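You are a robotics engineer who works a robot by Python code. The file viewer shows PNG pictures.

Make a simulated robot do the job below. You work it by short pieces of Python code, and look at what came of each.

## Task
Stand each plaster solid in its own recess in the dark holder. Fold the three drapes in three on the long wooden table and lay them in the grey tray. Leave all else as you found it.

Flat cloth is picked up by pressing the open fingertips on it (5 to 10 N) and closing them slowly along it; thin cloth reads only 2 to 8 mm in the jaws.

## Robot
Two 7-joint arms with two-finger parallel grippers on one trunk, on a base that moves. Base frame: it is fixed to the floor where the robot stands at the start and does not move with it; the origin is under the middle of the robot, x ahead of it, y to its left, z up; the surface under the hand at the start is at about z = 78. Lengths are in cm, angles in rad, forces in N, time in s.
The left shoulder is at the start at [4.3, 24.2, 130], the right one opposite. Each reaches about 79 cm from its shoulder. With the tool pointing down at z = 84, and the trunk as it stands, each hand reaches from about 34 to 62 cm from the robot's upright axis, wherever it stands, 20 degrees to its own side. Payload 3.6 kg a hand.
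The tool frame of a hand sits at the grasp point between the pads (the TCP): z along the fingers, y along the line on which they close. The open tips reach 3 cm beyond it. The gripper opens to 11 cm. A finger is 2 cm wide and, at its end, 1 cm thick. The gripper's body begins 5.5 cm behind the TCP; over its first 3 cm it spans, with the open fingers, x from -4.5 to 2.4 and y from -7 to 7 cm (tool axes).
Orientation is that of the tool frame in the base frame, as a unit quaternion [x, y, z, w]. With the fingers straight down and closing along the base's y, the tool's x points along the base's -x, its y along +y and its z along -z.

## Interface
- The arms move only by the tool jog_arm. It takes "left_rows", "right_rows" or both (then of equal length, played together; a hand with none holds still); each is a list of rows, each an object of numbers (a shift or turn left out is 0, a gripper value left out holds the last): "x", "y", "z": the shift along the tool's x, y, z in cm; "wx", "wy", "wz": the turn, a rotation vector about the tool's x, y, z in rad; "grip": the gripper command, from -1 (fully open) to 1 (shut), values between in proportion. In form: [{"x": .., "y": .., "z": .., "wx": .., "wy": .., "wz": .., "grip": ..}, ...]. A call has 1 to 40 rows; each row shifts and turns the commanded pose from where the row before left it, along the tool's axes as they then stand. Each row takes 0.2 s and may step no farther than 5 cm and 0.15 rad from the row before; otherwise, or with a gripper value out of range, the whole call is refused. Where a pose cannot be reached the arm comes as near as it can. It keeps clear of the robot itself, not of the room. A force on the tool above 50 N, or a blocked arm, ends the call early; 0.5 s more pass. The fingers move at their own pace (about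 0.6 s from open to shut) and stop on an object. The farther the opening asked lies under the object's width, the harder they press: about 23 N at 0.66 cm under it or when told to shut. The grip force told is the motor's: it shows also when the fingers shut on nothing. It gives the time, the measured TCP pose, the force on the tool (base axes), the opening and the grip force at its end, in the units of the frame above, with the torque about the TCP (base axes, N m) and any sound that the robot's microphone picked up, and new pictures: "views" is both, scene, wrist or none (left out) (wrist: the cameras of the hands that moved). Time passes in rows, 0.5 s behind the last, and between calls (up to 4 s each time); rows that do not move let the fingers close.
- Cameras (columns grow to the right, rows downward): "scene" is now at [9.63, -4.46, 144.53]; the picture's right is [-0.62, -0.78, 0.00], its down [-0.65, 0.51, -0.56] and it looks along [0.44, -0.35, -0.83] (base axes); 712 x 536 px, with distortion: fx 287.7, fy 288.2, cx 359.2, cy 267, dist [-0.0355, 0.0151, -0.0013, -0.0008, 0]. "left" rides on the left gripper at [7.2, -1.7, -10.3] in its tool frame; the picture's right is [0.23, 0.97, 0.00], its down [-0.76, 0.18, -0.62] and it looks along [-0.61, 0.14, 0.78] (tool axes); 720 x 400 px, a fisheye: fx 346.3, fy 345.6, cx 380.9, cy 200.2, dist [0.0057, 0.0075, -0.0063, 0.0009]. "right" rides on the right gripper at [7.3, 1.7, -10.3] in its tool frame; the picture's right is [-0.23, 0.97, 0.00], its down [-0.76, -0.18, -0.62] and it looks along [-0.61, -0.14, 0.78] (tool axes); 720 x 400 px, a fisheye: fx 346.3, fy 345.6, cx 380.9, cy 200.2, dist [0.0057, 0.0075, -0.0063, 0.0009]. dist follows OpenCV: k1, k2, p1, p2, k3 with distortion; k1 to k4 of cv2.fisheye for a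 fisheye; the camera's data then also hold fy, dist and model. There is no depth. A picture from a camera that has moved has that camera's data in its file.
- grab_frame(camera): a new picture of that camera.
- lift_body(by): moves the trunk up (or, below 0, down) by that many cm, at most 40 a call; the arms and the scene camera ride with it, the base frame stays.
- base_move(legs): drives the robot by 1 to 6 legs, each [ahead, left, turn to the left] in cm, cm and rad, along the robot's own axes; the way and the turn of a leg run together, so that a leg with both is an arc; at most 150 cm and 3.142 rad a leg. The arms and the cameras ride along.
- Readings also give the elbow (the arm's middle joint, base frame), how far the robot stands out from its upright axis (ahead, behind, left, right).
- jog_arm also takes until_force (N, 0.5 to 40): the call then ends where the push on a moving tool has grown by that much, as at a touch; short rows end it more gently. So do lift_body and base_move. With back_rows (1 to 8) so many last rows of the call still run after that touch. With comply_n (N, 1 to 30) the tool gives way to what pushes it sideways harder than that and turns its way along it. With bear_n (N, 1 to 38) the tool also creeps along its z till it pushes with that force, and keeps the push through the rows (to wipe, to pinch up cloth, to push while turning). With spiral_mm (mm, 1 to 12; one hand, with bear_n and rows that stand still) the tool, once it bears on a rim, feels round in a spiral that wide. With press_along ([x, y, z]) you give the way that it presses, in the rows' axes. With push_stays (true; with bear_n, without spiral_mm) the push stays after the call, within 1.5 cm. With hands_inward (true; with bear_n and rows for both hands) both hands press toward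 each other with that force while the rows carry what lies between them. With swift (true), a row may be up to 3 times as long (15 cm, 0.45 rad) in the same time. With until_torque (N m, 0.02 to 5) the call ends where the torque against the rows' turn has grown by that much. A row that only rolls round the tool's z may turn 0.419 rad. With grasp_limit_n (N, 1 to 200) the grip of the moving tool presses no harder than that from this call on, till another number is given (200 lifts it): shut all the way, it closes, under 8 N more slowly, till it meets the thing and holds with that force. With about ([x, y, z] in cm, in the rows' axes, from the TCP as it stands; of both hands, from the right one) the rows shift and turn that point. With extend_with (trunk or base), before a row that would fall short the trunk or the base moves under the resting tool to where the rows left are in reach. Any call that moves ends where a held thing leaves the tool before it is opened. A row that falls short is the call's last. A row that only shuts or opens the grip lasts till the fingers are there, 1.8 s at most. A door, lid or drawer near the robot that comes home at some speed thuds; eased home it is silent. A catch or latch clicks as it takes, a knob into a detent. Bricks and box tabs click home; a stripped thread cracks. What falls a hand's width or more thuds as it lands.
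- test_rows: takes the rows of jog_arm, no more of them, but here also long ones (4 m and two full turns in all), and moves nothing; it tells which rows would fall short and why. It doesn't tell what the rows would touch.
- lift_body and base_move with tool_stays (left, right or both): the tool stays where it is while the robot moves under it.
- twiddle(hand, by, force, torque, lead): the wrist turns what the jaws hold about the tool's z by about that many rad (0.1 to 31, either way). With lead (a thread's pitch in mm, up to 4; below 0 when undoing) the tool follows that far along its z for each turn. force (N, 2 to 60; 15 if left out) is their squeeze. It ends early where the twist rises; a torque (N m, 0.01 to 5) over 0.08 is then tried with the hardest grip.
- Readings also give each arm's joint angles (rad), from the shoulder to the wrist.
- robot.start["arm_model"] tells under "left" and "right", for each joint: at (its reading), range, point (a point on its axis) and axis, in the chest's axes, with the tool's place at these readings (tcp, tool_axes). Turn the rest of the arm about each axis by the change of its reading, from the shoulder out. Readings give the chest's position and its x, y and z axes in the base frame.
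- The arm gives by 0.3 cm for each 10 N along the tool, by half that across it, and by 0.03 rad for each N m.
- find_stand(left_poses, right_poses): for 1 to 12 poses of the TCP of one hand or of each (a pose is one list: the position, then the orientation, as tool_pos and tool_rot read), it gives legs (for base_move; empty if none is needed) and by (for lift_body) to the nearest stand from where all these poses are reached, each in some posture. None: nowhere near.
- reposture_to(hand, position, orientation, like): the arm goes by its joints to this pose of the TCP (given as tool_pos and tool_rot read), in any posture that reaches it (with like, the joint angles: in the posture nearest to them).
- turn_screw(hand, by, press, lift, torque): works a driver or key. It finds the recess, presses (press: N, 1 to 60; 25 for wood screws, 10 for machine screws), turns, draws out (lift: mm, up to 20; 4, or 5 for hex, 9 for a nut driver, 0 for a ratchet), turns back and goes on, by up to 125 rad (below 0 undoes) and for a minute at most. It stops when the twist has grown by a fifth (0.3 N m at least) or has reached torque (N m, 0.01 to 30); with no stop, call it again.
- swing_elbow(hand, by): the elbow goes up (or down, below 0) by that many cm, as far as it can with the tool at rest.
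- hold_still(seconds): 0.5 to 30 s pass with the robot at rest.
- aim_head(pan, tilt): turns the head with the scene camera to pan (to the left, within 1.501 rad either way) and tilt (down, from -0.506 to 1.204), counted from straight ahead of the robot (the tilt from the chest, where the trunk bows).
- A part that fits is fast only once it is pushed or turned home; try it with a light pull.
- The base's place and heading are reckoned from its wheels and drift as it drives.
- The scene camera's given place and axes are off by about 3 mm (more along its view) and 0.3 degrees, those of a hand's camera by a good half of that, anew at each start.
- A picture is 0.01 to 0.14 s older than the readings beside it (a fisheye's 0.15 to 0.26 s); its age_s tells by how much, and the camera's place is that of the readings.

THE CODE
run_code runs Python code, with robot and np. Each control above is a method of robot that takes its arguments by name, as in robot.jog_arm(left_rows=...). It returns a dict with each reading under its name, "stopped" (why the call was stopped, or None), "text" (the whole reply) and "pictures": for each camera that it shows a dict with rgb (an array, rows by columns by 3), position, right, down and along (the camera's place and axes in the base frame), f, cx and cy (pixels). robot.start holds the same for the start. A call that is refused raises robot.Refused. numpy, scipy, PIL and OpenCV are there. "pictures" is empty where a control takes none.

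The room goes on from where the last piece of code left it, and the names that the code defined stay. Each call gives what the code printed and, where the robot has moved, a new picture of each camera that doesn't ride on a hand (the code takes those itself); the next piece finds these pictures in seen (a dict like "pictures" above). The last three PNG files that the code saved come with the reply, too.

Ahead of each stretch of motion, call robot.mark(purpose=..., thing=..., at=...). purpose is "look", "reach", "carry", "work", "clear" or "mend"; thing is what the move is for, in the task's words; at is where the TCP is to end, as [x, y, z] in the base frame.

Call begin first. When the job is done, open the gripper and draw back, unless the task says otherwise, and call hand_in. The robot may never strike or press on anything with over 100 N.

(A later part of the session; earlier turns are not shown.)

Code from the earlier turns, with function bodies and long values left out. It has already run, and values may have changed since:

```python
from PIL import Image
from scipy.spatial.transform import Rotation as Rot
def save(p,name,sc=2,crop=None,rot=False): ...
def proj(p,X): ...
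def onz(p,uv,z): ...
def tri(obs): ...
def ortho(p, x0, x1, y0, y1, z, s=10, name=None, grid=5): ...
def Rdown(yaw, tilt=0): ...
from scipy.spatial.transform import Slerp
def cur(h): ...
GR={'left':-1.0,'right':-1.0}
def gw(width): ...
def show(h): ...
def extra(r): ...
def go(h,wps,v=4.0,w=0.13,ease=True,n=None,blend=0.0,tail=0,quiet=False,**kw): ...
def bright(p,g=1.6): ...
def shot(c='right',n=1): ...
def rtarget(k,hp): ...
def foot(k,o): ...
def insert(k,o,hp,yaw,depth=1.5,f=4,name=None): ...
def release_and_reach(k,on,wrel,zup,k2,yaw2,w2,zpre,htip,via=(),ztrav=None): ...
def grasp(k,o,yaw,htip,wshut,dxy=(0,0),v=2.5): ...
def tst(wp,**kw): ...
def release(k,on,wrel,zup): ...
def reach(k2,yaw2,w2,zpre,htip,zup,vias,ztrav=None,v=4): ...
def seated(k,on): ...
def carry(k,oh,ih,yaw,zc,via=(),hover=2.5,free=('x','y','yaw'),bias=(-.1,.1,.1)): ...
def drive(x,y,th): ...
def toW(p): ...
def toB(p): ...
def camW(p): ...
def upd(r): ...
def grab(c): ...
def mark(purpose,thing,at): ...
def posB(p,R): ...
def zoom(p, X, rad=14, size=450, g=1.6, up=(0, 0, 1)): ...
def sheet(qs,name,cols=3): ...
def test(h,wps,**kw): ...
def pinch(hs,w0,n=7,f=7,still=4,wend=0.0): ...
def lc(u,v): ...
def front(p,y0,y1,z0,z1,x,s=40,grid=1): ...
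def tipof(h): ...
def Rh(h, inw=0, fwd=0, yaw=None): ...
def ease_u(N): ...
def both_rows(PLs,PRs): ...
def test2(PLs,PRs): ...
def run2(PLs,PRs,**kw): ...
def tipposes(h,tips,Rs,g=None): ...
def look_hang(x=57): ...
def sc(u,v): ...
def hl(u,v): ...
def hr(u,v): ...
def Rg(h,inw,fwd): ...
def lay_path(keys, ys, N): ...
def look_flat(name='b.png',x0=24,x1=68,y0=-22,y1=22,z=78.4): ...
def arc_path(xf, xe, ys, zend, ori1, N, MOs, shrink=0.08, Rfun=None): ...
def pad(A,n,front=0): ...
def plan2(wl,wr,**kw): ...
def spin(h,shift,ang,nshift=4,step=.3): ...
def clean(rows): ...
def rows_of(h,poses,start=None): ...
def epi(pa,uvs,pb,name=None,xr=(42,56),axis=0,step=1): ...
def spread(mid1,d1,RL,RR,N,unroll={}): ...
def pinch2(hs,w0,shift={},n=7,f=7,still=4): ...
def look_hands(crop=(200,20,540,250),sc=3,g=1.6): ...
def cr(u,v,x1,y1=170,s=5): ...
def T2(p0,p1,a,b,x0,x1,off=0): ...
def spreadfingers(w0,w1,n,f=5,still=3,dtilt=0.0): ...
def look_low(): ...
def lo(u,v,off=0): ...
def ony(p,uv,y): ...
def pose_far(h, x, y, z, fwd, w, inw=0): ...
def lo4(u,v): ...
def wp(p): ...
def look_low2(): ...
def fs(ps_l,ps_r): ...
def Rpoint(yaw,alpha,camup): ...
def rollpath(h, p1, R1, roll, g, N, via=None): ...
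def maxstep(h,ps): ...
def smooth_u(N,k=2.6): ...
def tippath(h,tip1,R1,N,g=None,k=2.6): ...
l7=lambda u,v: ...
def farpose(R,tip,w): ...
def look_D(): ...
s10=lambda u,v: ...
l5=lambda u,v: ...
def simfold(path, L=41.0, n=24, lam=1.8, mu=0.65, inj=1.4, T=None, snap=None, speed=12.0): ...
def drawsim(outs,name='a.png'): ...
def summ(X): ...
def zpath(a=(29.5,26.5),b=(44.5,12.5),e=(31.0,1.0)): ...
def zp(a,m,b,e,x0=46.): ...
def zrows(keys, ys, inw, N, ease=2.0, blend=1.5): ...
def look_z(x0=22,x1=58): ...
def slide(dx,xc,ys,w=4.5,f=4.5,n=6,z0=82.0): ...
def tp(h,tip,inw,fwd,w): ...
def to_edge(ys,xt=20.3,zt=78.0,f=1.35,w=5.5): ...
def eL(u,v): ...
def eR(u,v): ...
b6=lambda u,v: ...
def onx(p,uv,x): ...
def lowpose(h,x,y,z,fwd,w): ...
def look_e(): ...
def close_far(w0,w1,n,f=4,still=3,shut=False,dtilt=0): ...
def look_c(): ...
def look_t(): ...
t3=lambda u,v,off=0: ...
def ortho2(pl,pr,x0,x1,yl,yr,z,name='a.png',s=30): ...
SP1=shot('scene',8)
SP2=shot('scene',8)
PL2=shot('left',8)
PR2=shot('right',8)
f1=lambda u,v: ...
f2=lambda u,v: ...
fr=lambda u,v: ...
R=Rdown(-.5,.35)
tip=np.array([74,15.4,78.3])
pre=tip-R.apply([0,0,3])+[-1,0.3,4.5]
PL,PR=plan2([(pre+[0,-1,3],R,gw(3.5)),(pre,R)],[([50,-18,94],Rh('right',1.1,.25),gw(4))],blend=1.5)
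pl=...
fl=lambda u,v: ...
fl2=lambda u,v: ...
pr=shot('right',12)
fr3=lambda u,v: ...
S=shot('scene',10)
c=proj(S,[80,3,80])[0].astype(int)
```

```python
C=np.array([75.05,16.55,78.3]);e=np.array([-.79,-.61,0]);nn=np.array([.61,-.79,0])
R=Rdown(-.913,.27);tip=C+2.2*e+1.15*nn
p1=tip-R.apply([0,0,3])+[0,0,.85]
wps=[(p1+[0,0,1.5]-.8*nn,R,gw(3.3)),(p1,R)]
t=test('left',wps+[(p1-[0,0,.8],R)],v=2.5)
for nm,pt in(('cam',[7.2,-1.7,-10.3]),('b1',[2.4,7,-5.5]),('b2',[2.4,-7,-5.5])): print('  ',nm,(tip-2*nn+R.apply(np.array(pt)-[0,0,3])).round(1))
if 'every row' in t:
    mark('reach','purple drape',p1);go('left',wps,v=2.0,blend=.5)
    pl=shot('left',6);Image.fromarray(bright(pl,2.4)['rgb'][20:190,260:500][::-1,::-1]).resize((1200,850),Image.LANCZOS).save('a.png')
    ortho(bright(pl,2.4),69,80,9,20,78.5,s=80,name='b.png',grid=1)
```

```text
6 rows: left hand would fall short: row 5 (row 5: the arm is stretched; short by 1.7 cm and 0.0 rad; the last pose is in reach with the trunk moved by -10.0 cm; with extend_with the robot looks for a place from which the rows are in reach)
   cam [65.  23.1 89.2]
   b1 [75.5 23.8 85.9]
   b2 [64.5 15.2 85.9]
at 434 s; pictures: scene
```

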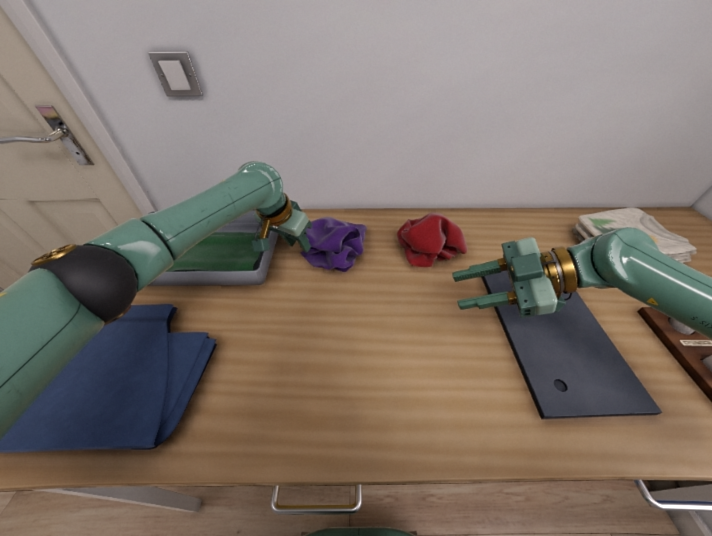

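```python
R=Rdown(-.8,.4);tip=C+2.1*e+1.3*nn+[0,0,.25]
p1=tip-R.apply([0,0,3])+[0,0,.8]
wps=[(p1+[0,0,1.5]-.8*nn,R,gw(3.3)),(p1,R)]
t=test('left',wps+[(p1-[0,0,.9],R)],v=2.5)
for nm,pt in(('cam',[7.2,-1.7,-10.3]),('b1',[2.4,7,-5.5]),('b2',[2.4,-7,-5.5])): print('  ',nm,(tip-2*nn+R.apply(np.array(pt)-[0,0,3])).round(1))
if 'every row' in t:
    mark('reach','purple drape',p1);go('left',wps,v=2.0,blend=.5)
    pl=shot('left',6);Image.fromarray(bright(pl,2.4)['rgb'][20:190,260:500][::-1,::-1]).resize((1200,850),Image.LANCZOS).save('a.png')
    ortho(bright(pl,2.4),69,80,9,20,78.5,s=80,name='b.png',grid=1)
```

```text
5 rows: every row is in reach
   cam [63.5 23.1 88. ]
   b1 [74.1 24.7 85.4]
   b2 [64.1 14.9 85.4]
t 435.1 stop None left pos [73.36, 15.15, 82.09] rot [0.3823, 0.9019, -0.0771, 0.1854] F [-0.36, -0.35, -0.2] T [0.04, -0.03, 0.02] w 3.22 gf 0.0 q [1.412, 0.178, -1.189, 0.592, 1.658, -1.283, -0.124] elb [40.64, 28.47, 104.3] chest [9.04, 1.43, 114.29]
  >> left joints allow a turn about the tool's z of: [2.793, -3.142]
at 435 s; pictures: scene, a.png, b.png
```

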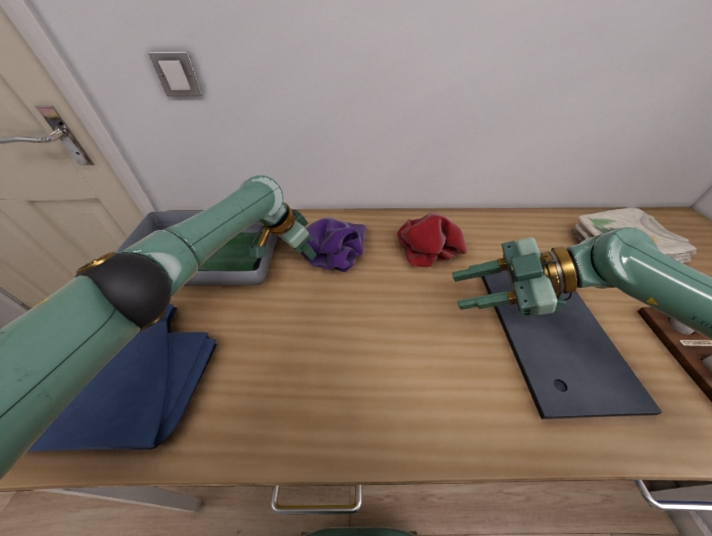

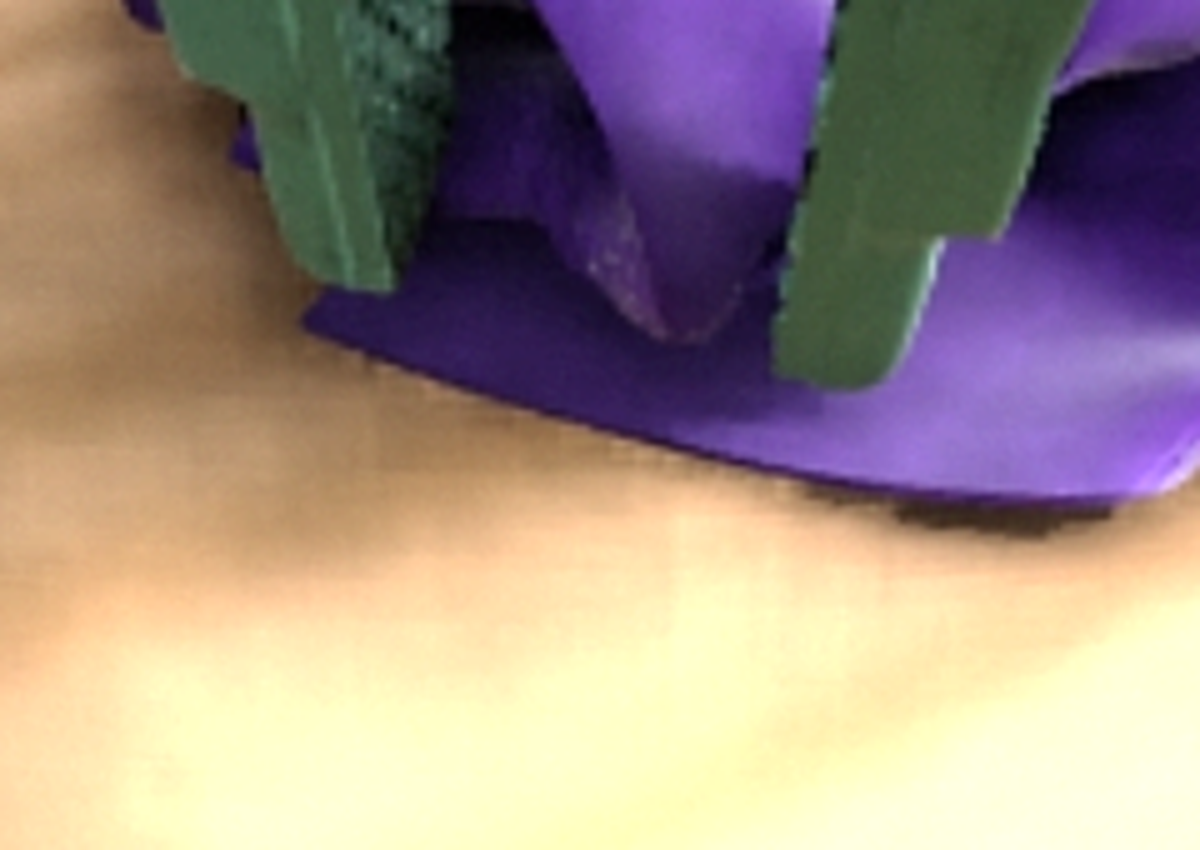

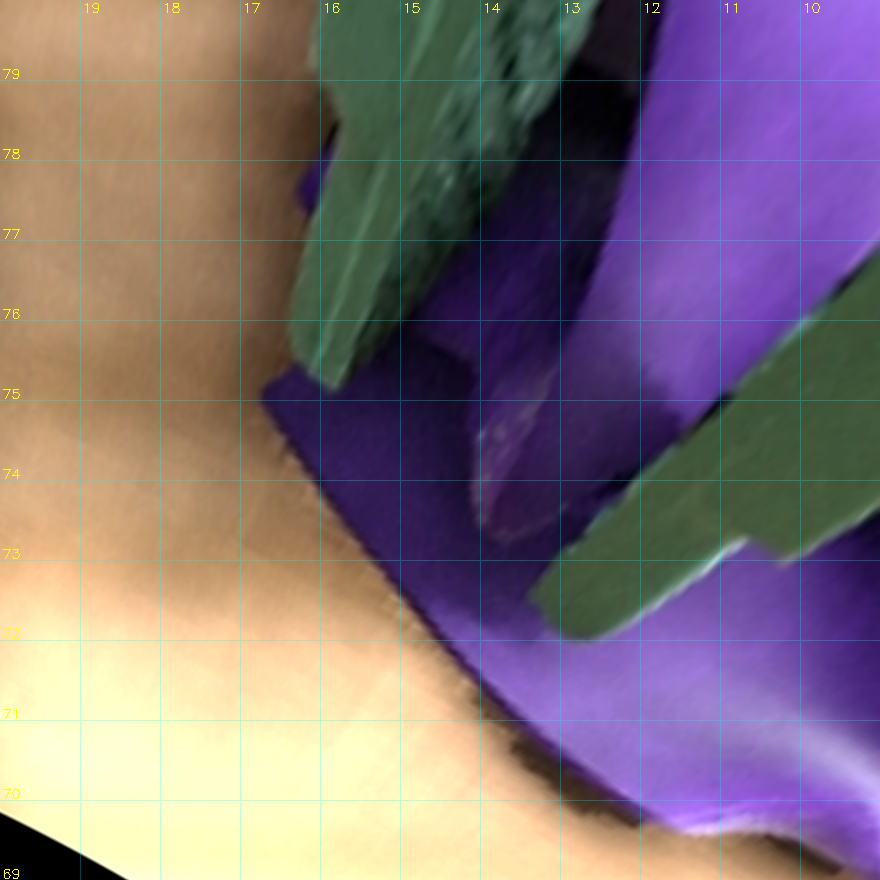

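```python
p,R=cur('left');d=-3.0*nn+.5*e;u=np.diff(np.r_[0,smooth_u(6,2)])
dn=R.inv().apply([0,0,-1.])
rows=[{'grip':gw(3.3)}]*3+[dict(zip('xyz',map(float,R.inv().apply(d*k)))) for k in u]
mark('work','purple drape',p+d-[0,0,.6])
r=upd(robot.jog_arm(left_rows=rows,bear_n=4,press_along=[float(x) for x in dn]));show('left');extra(r);print(tipof('left'))
pl=shot('left',6);Image.fromarray(bright(pl,2.4)['rgb'][20:190,260:500][::-1,::-1]).resize((1200,850),Image.LANCZOS).save('a.png')
ortho(bright(pl,2.4),67,80,9,22,78.5,s=70,name='b.png',grid=1)
```

```text
t 437.3 stop None left pos [71.15, 17.13, 81.56] rot [0.3822, 0.9017, -0.076, 0.1873] F [0.89, -1.4, 4.5] T [-0.06, 0.01, 0.02] w 3.22 gf 0.2 q [1.351, 0.335, -1.203, 0.864, 1.632, -1.293, 0.0] elb [39.21, 33.32, 102.8] chest [9.0, 1.44, 114.3]
  >> left joints allow a turn about the tool's z of: [2.967, -2.967]
[71.989 16.289 78.805]
at 437 s; pictures: scene, a.png, b.png
```

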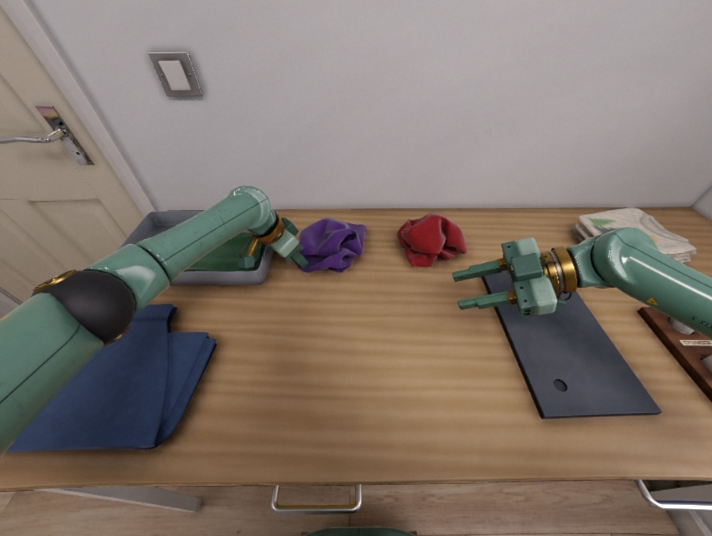

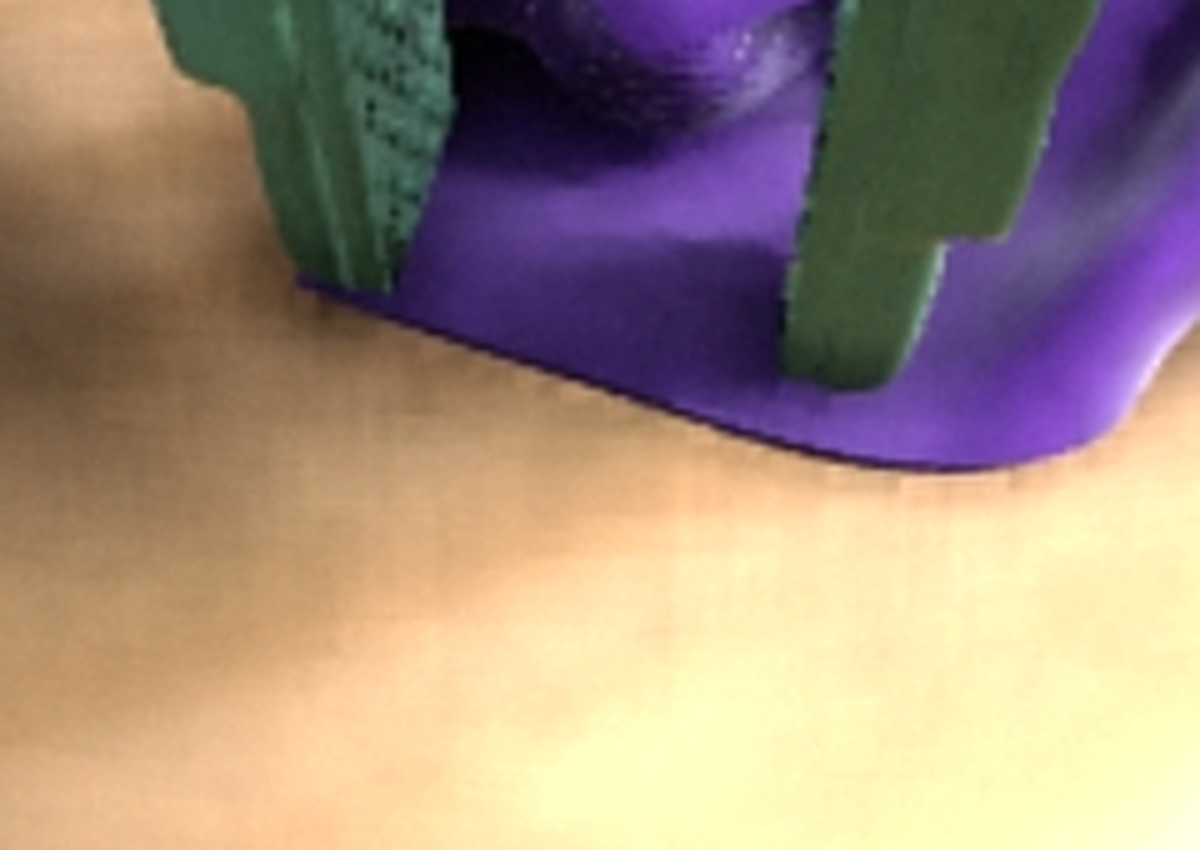

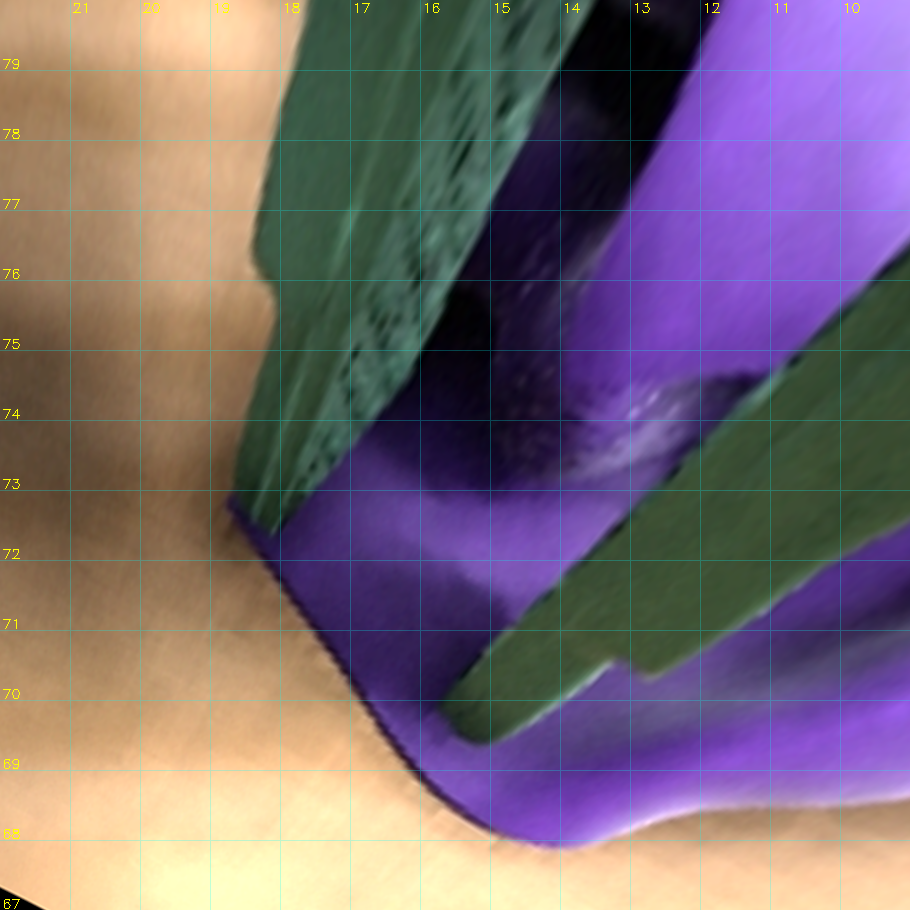

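```python
p,R=cur('left');yd=R.apply([0,1,0]);sg=np.sign(yd[1]);dn=R.inv().apply([0,0,-1.])
n=5;w0=3.3;w1=.7
rows=[{'grip':gw(w0)}]+[{'y':float(sg*(w0-w1)/2/n*.7),'grip':gw(w0+(w1-w0)*(i+1)/n)} for i in range(n)]+[{'grip':1.0}]
mark('work','purple drape',p+yd*sg*.9)
r=upd(robot.jog_arm(left_rows=rows,bear_n=5,press_along=[float(x) for x in dn]));GR['left']=1.0;show('left');extra(r);print(tipof('left'))
pl=shot('left',6);Image.fromarray(bright(pl,2.4)['rgb'][20:190,260:500][::-1,::-1]).resize((1200,850),Image.LANCZOS).save('a.png')
```

```text
t 439.2 stop None left pos [71.78, 17.79, 81.56] rot [0.3811, 0.9026, -0.0761, 0.1853] F [-1.19, -0.96, 5.1] T [0.0, 0.04, 0.0] w 0.21 gf 23.0 q [1.36, 0.312, -1.189, 0.796, 1.644, -1.297, -0.052] elb [39.52, 32.67, 102.97] chest [8.96, 1.44, 114.3]
  >> left joints allow a turn about the tool's z of: [2.793, -2.967]
[72.609 16.954 78.801]
at 439 s; pictures: scene, a.png
```

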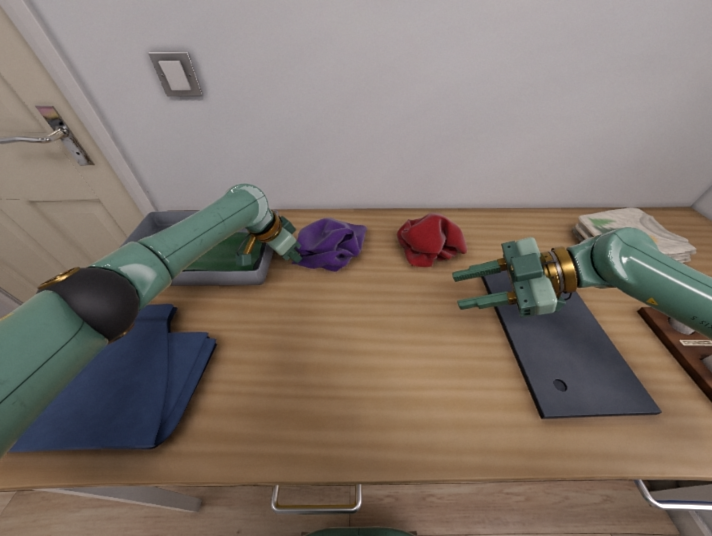

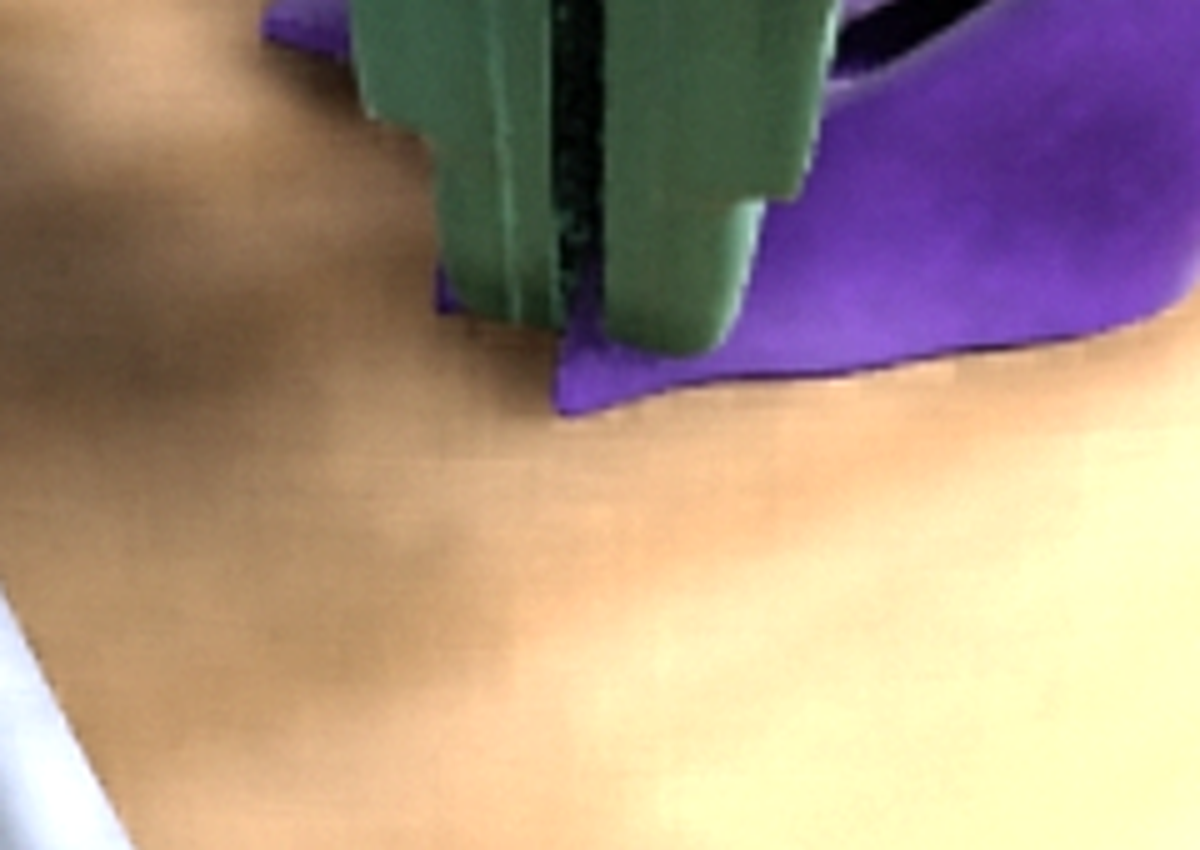

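```python
p,R=cur('left');RL=Rh('left',.45,.5)
wps=[(p+[-.3,-.5,4],R),([69,12,98],Slerp([0,1],Rot.concatenate([R,RL]))(.4)),([58,7,115],RL),([50,5,120],RL)]
t=test('left',wps,v=3.6,blend=1.5)
if 'every row' in t:
    mark('carry','purple drape',[50,5,128]);go('left',wps,v=3.6,blend=1.5)
    r=upd(robot.lift_body(by=8));extra(r);show('left');show('right')
```

```text
15 rows: every row is in reach
t 442.5 stop None left pos [49.97, 4.94, 119.62] rot [0.7072, 0.63, 0.0169, 0.3204] F [-0.15, -0.42, -0.8] T [0.01, -0.01, 0.04] w 0.21 gf 22.7 q [2.005, 0.522, -1.143, 1.92, 2.124, -1.798, 0.337] elb [38.29, 38.85, 121.92] chest [9.06, 1.46, 114.23]
  >> left joints allow a turn about the tool's z of: [3.84, -3.491]
t 444.1 stop None left pos [50.04, 5.0, 127.57] rot [0.7065, 0.6292, 0.019, 0.3234] F [0.61, -0.02, -0.4] T [0.01, 0.08, 0.0] w 0.21 gf 22.9 q [2.002, 0.536, -1.274, 1.838, 2.093, -1.649, 0.197] elb [35.03, 39.12, 131.7] chest [6.46, 1.47, 122.29]
t 444.1 stop None right pos [50.02, -18.09, 101.85] rot [0.6443, -0.5514, -0.2905, -0.4432] F [-0.07, -1.02, -1.0] T [0.17, -0.04, 0.01] w 4.03 gf 0.0 q [0.684, 0.902, -0.56, 1.751, 2.358, -1.333, -0.99] elb [21.38, -46.27, 106.1] chest [6.46, 1.47, 122.29]
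at 444 s; pictures: scene
```

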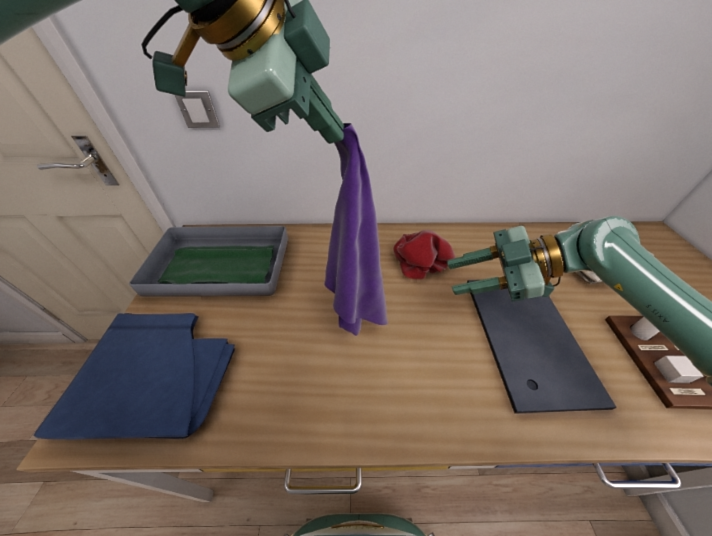

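```python
S,pl,pr=look_hang()
save(bright(S,1.8),'a.png',5,crop=(290,105,430,350))
Image.fromarray(bright(pr,1.5)['rgb'][::-1,::-1]).resize((1440,800),Image.LANCZOS).save('b.png')
Image.fromarray(bright(pl,1.8)['rgb'][::-1,::-1]).resize((1440,800),Image.LANCZOS).save('c.png')
print(tipof('left'),pr['position'])
```

```text
[ 51.341   3.701 125.2  ] [ 48.704 -30.645  99.91 ]
at 448 s; pictures: a.png, b.png, c.png
```

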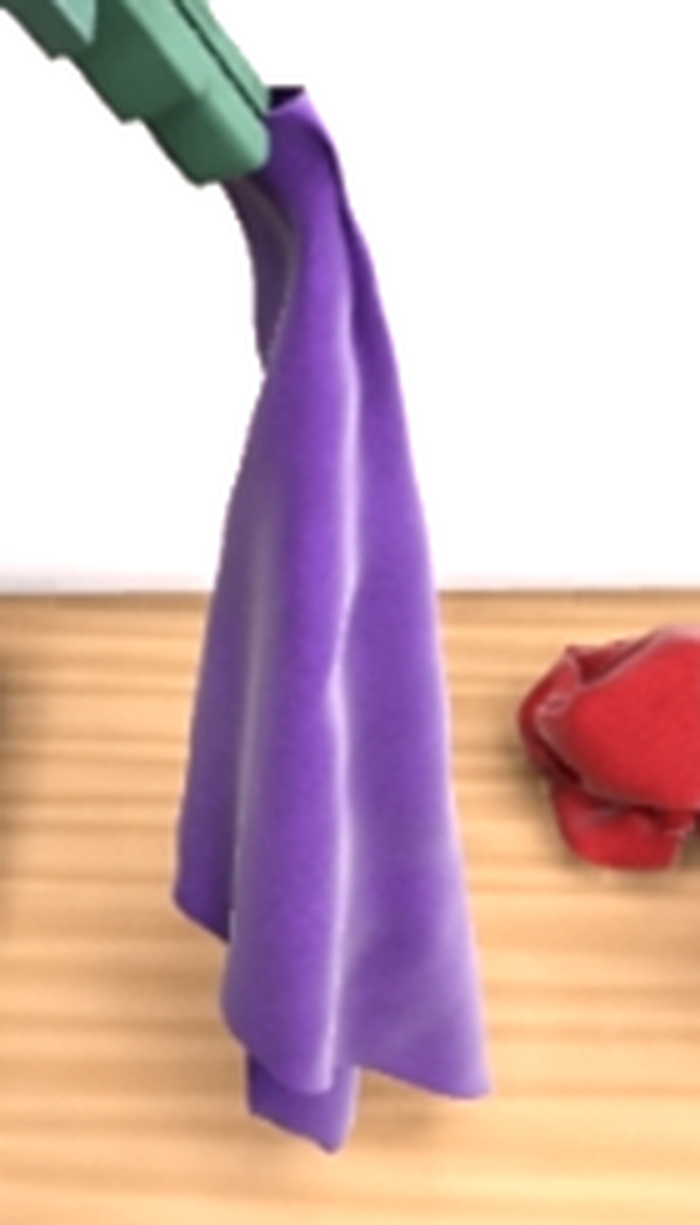

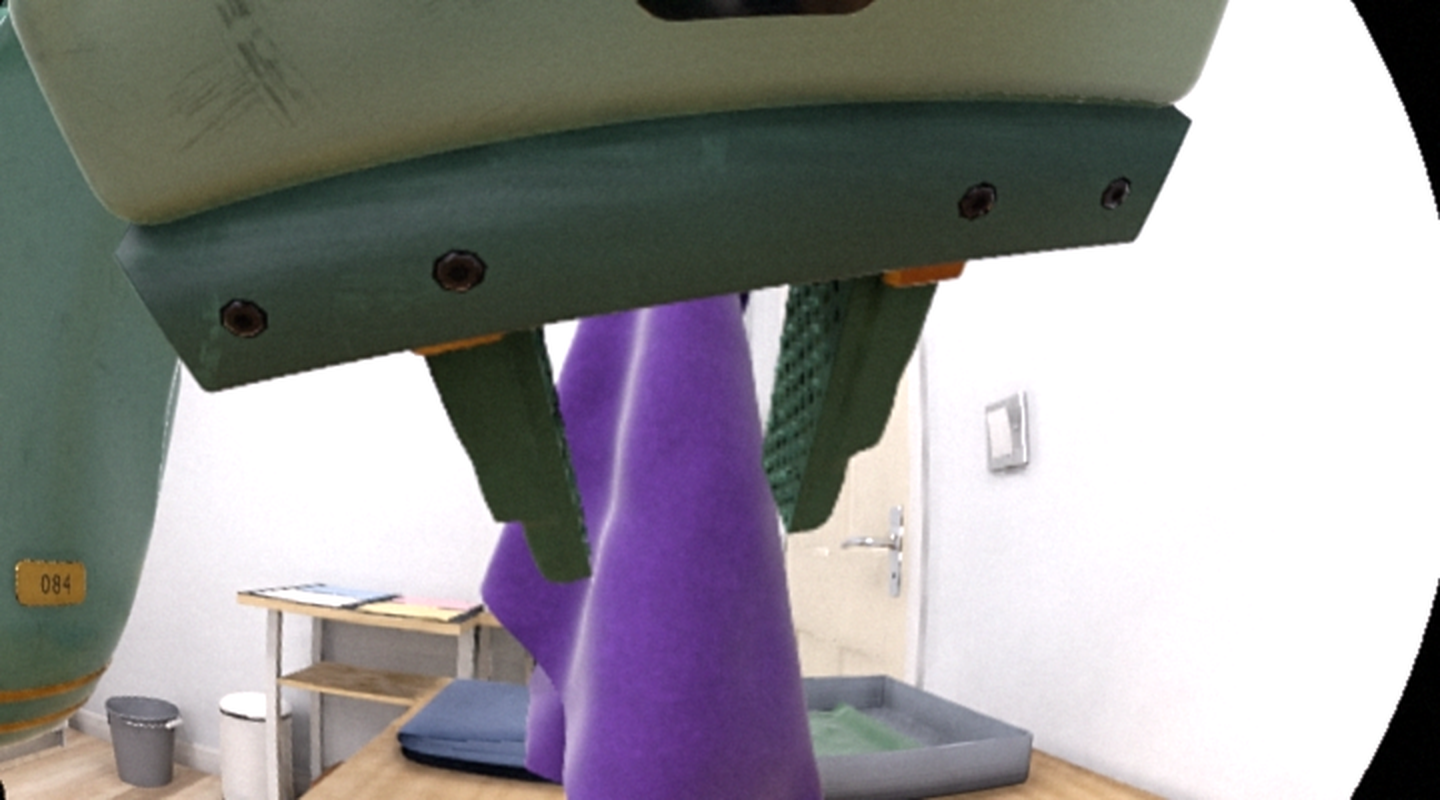

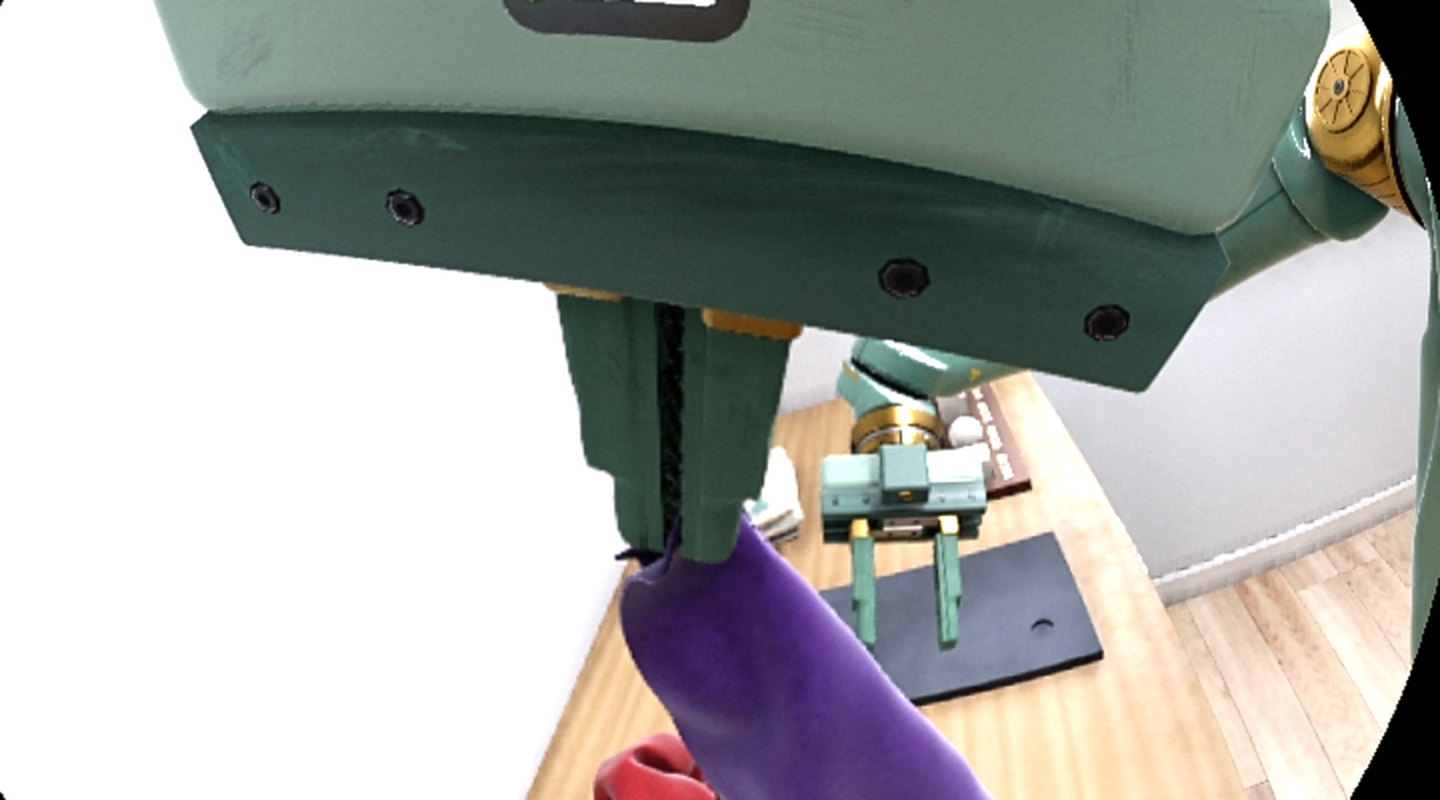

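```python
S=shot('scene',8);pr=shot('right',8);pl=shot('left',3)
save(bright(S,2.0),'a.png',12,crop=(315,250,400,345))
Image.fromarray(bright(pr,2.0)['rgb'][0:270,290:500][::-1,::-1]).resize((1050,1350),Image.LANCZOS).save('b.png')
s5=lambda u,v:(290+u/5-.5,105+v/5-.5);r2=lambda u,v:(720-u/2-.5,400-v/2-.5)
for a,b in(((222,1012),(483,595)),((175,900),(527,765)),((330,1090),(565,700))): print(tri([(S,s5(*a)),(pr,r2(*b))]))
im=epi(S,[s5(222,1012),s5(175,900),s5(330,1090),s5(490,1095),s5(332,1150)],bright(pr,1.6),xr=(42,60));Image.fromarray(im[::-1,::-1]).resize((1440,800)).save('c.png')
```

```text
(array([43.969,  5.276, 97.903]), [array([ 1.8, 10.1]), array([-13.7,   8.7])])
(array([49.261,  6.493, 91.709]), [array([ 8.3, 27.9]), array([-40.,  34.])])
(array([46.98 ,  2.111, 92.223]), [array([-0.3, -1.7]), array([ 2.8, -1.6])])
at 448 s; pictures: a.png, b.png, c.png
```

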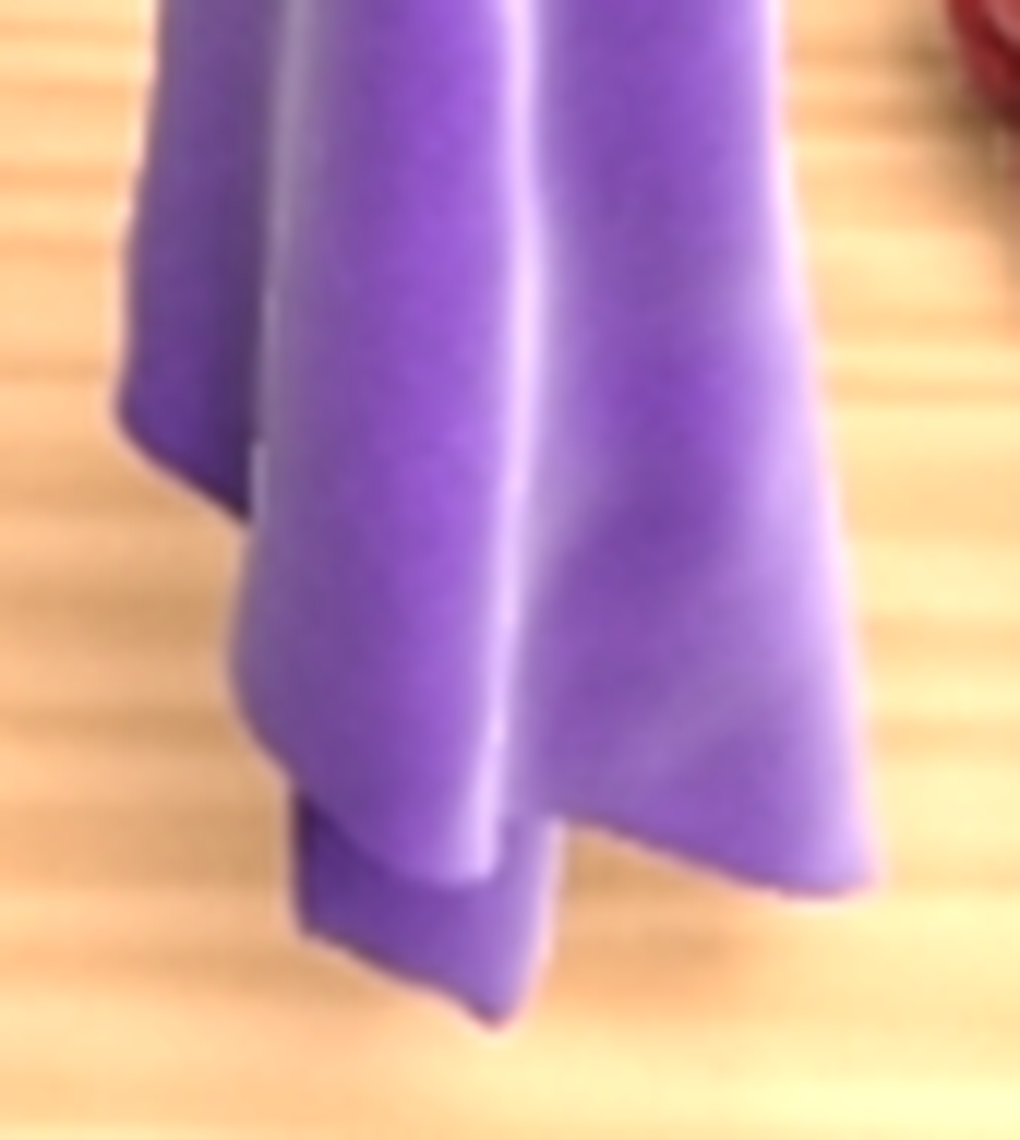

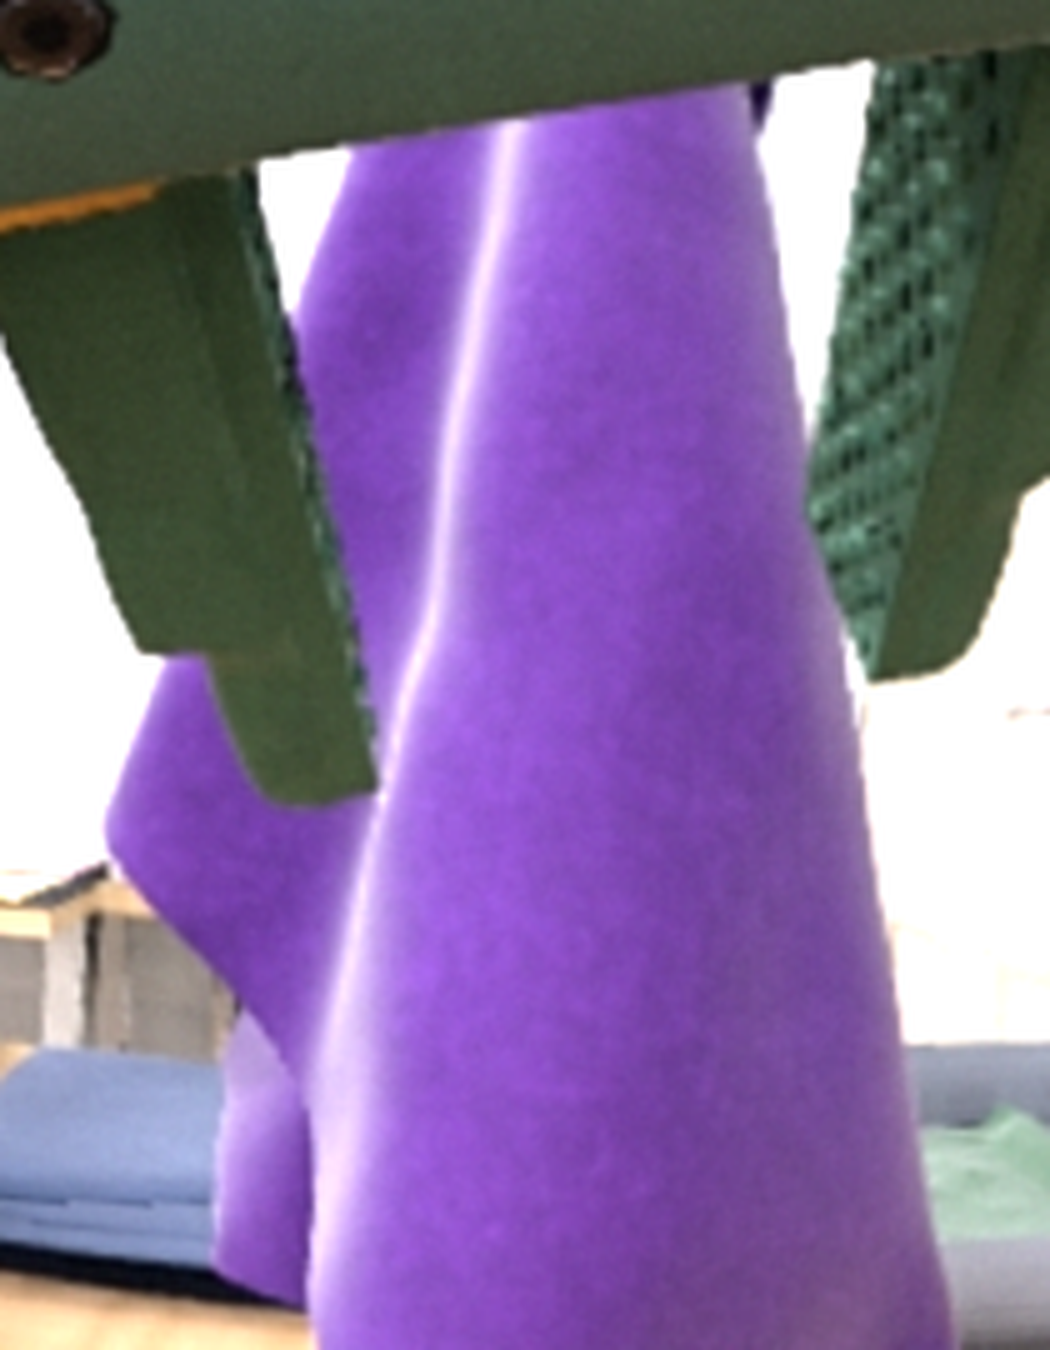

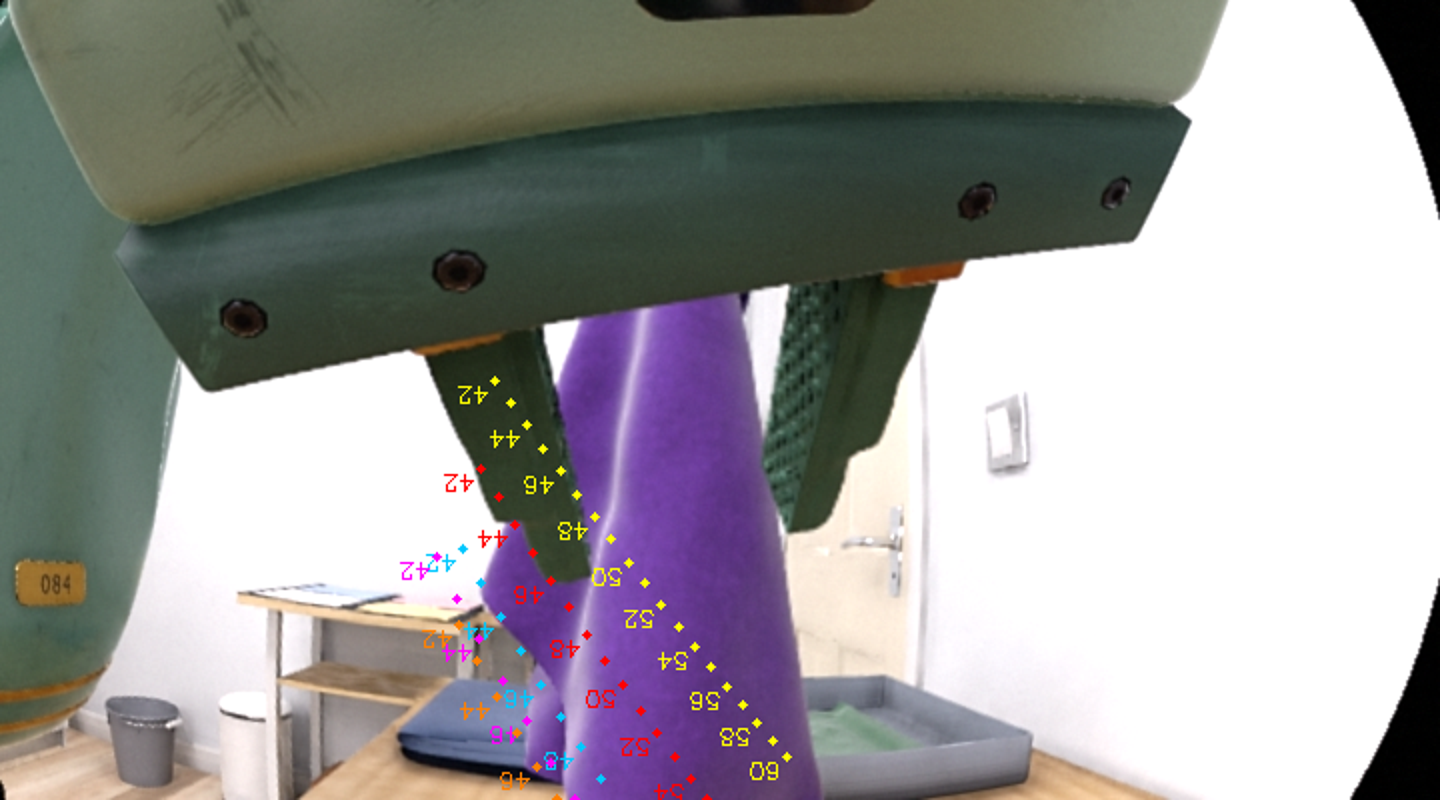

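```python
ap=tipof('left')+[0,-.3,.5]
for nm,uv in(('frontL',s5(222,1012)),('left',s5(175,900)),('left2',s5(230,940)),('frontB',s5(315,1092)),('right',s5(490,1095)),('lowL',s5(250,1112)),('low',s5(332,1150))):
    print(nm,[(x,onx(S,uv,x)[1:].round(1).tolist(),round(float(np.linalg.norm(onx(S,uv,x)-ap)),1)) for x in(43,45,47,49,51,53,55,57)])
save(bright(S,2.3),'a.png',9,crop=(305,112,395,252))
Image.fromarray(bright(shot('left',8),3)['rgb'][0:170,210:440][::-1,::-1]).resize((1150,850),Image.LANCZOS).save('c.png')
```

```text
frontL [(43, [5.2, 102.0], 25.2), (45, [5.5, 99.3], 27.2), (47, [5.8, 96.6], 29.5), (49, [6.1, 93.9], 32.0), (51, [6.4, 91.1], 34.7), (53, [6.7, 88.4], 37.5), (55, [7.0, 85.7], 40.3), (57, [7.3, 83.0], 43.3)]
left [(43, [6.2, 107.3], 20.4), (45, [6.6, 105.0], 21.9), (47, [7.0, 102.6], 23.7), (49, [7.3, 100.3], 25.8), (51, [7.7, 98.0], 28.0), (53, [8.1, 95.7], 30.4), (55, [8.4, 93.3], 33.0), (57, [8.8, 91.0], 35.6)]
left2 [(43, [4.8, 105.5], 21.9), (45, [5.1, 103.1], 23.6), (47, [5.3, 100.6], 25.5), (49, [5.6, 98.1], 27.7), (51, [5.8, 95.7], 30.1), (53, [6.1, 93.2], 32.6), (55, [6.3, 90.8], 35.3), (57, [6.6, 88.3], 38.0)]
frontB [(43, [2.5, 97.6], 29.3), (45, [2.6, 94.6], 31.8), (47, [2.6, 91.5], 34.5), (49, [2.7, 88.4], 37.3), (51, [2.8, 85.4], 40.3), (53, [2.9, 82.3], 43.4), (55, [2.9, 79.2], 46.6), (57, [3.0, 76.2], 49.8)]
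right [(43, [-3.3, 97.4], 30.2), (45, [-3.7, 94.3], 32.8), (47, [-4.0, 91.3], 35.5), (49, [-4.4, 88.2], 38.4), (51, [-4.7, 85.1], 41.4), (53, [-5.1, 82.0], 44.5), (55, [-5.5, 78.9], 47.7), (57, [-5.8, 75.9], 51.0)]
lowL [(43, [4.7, 96.4], 30.5), (45, [4.9, 93.3], 33.1), (47, [5.2, 90.1], 35.9), (49, [5.4, 87.0], 38.9), (51, [5.7, 83.8], 41.9), (53, [5.9, 80.7], 45.1), (55, [6.1, 77.5], 48.4), (57, [6.4, 74.4], 51.7)]
low [(43, [1.9, 94.0], 32.8), (45, [2.0, 90.7], 35.6), (47, [2.0, 87.3], 38.6), (49, [2.1, 84.0], 41.8), (51, [2.1, 80.6], 45.1), (53, [2.1, 77.3], 48.4), (55, [2.2, 74.0], 51.9), (57, [2.2, 70.6], 55.4)]
at 448 s; pictures: a.png, c.png
```

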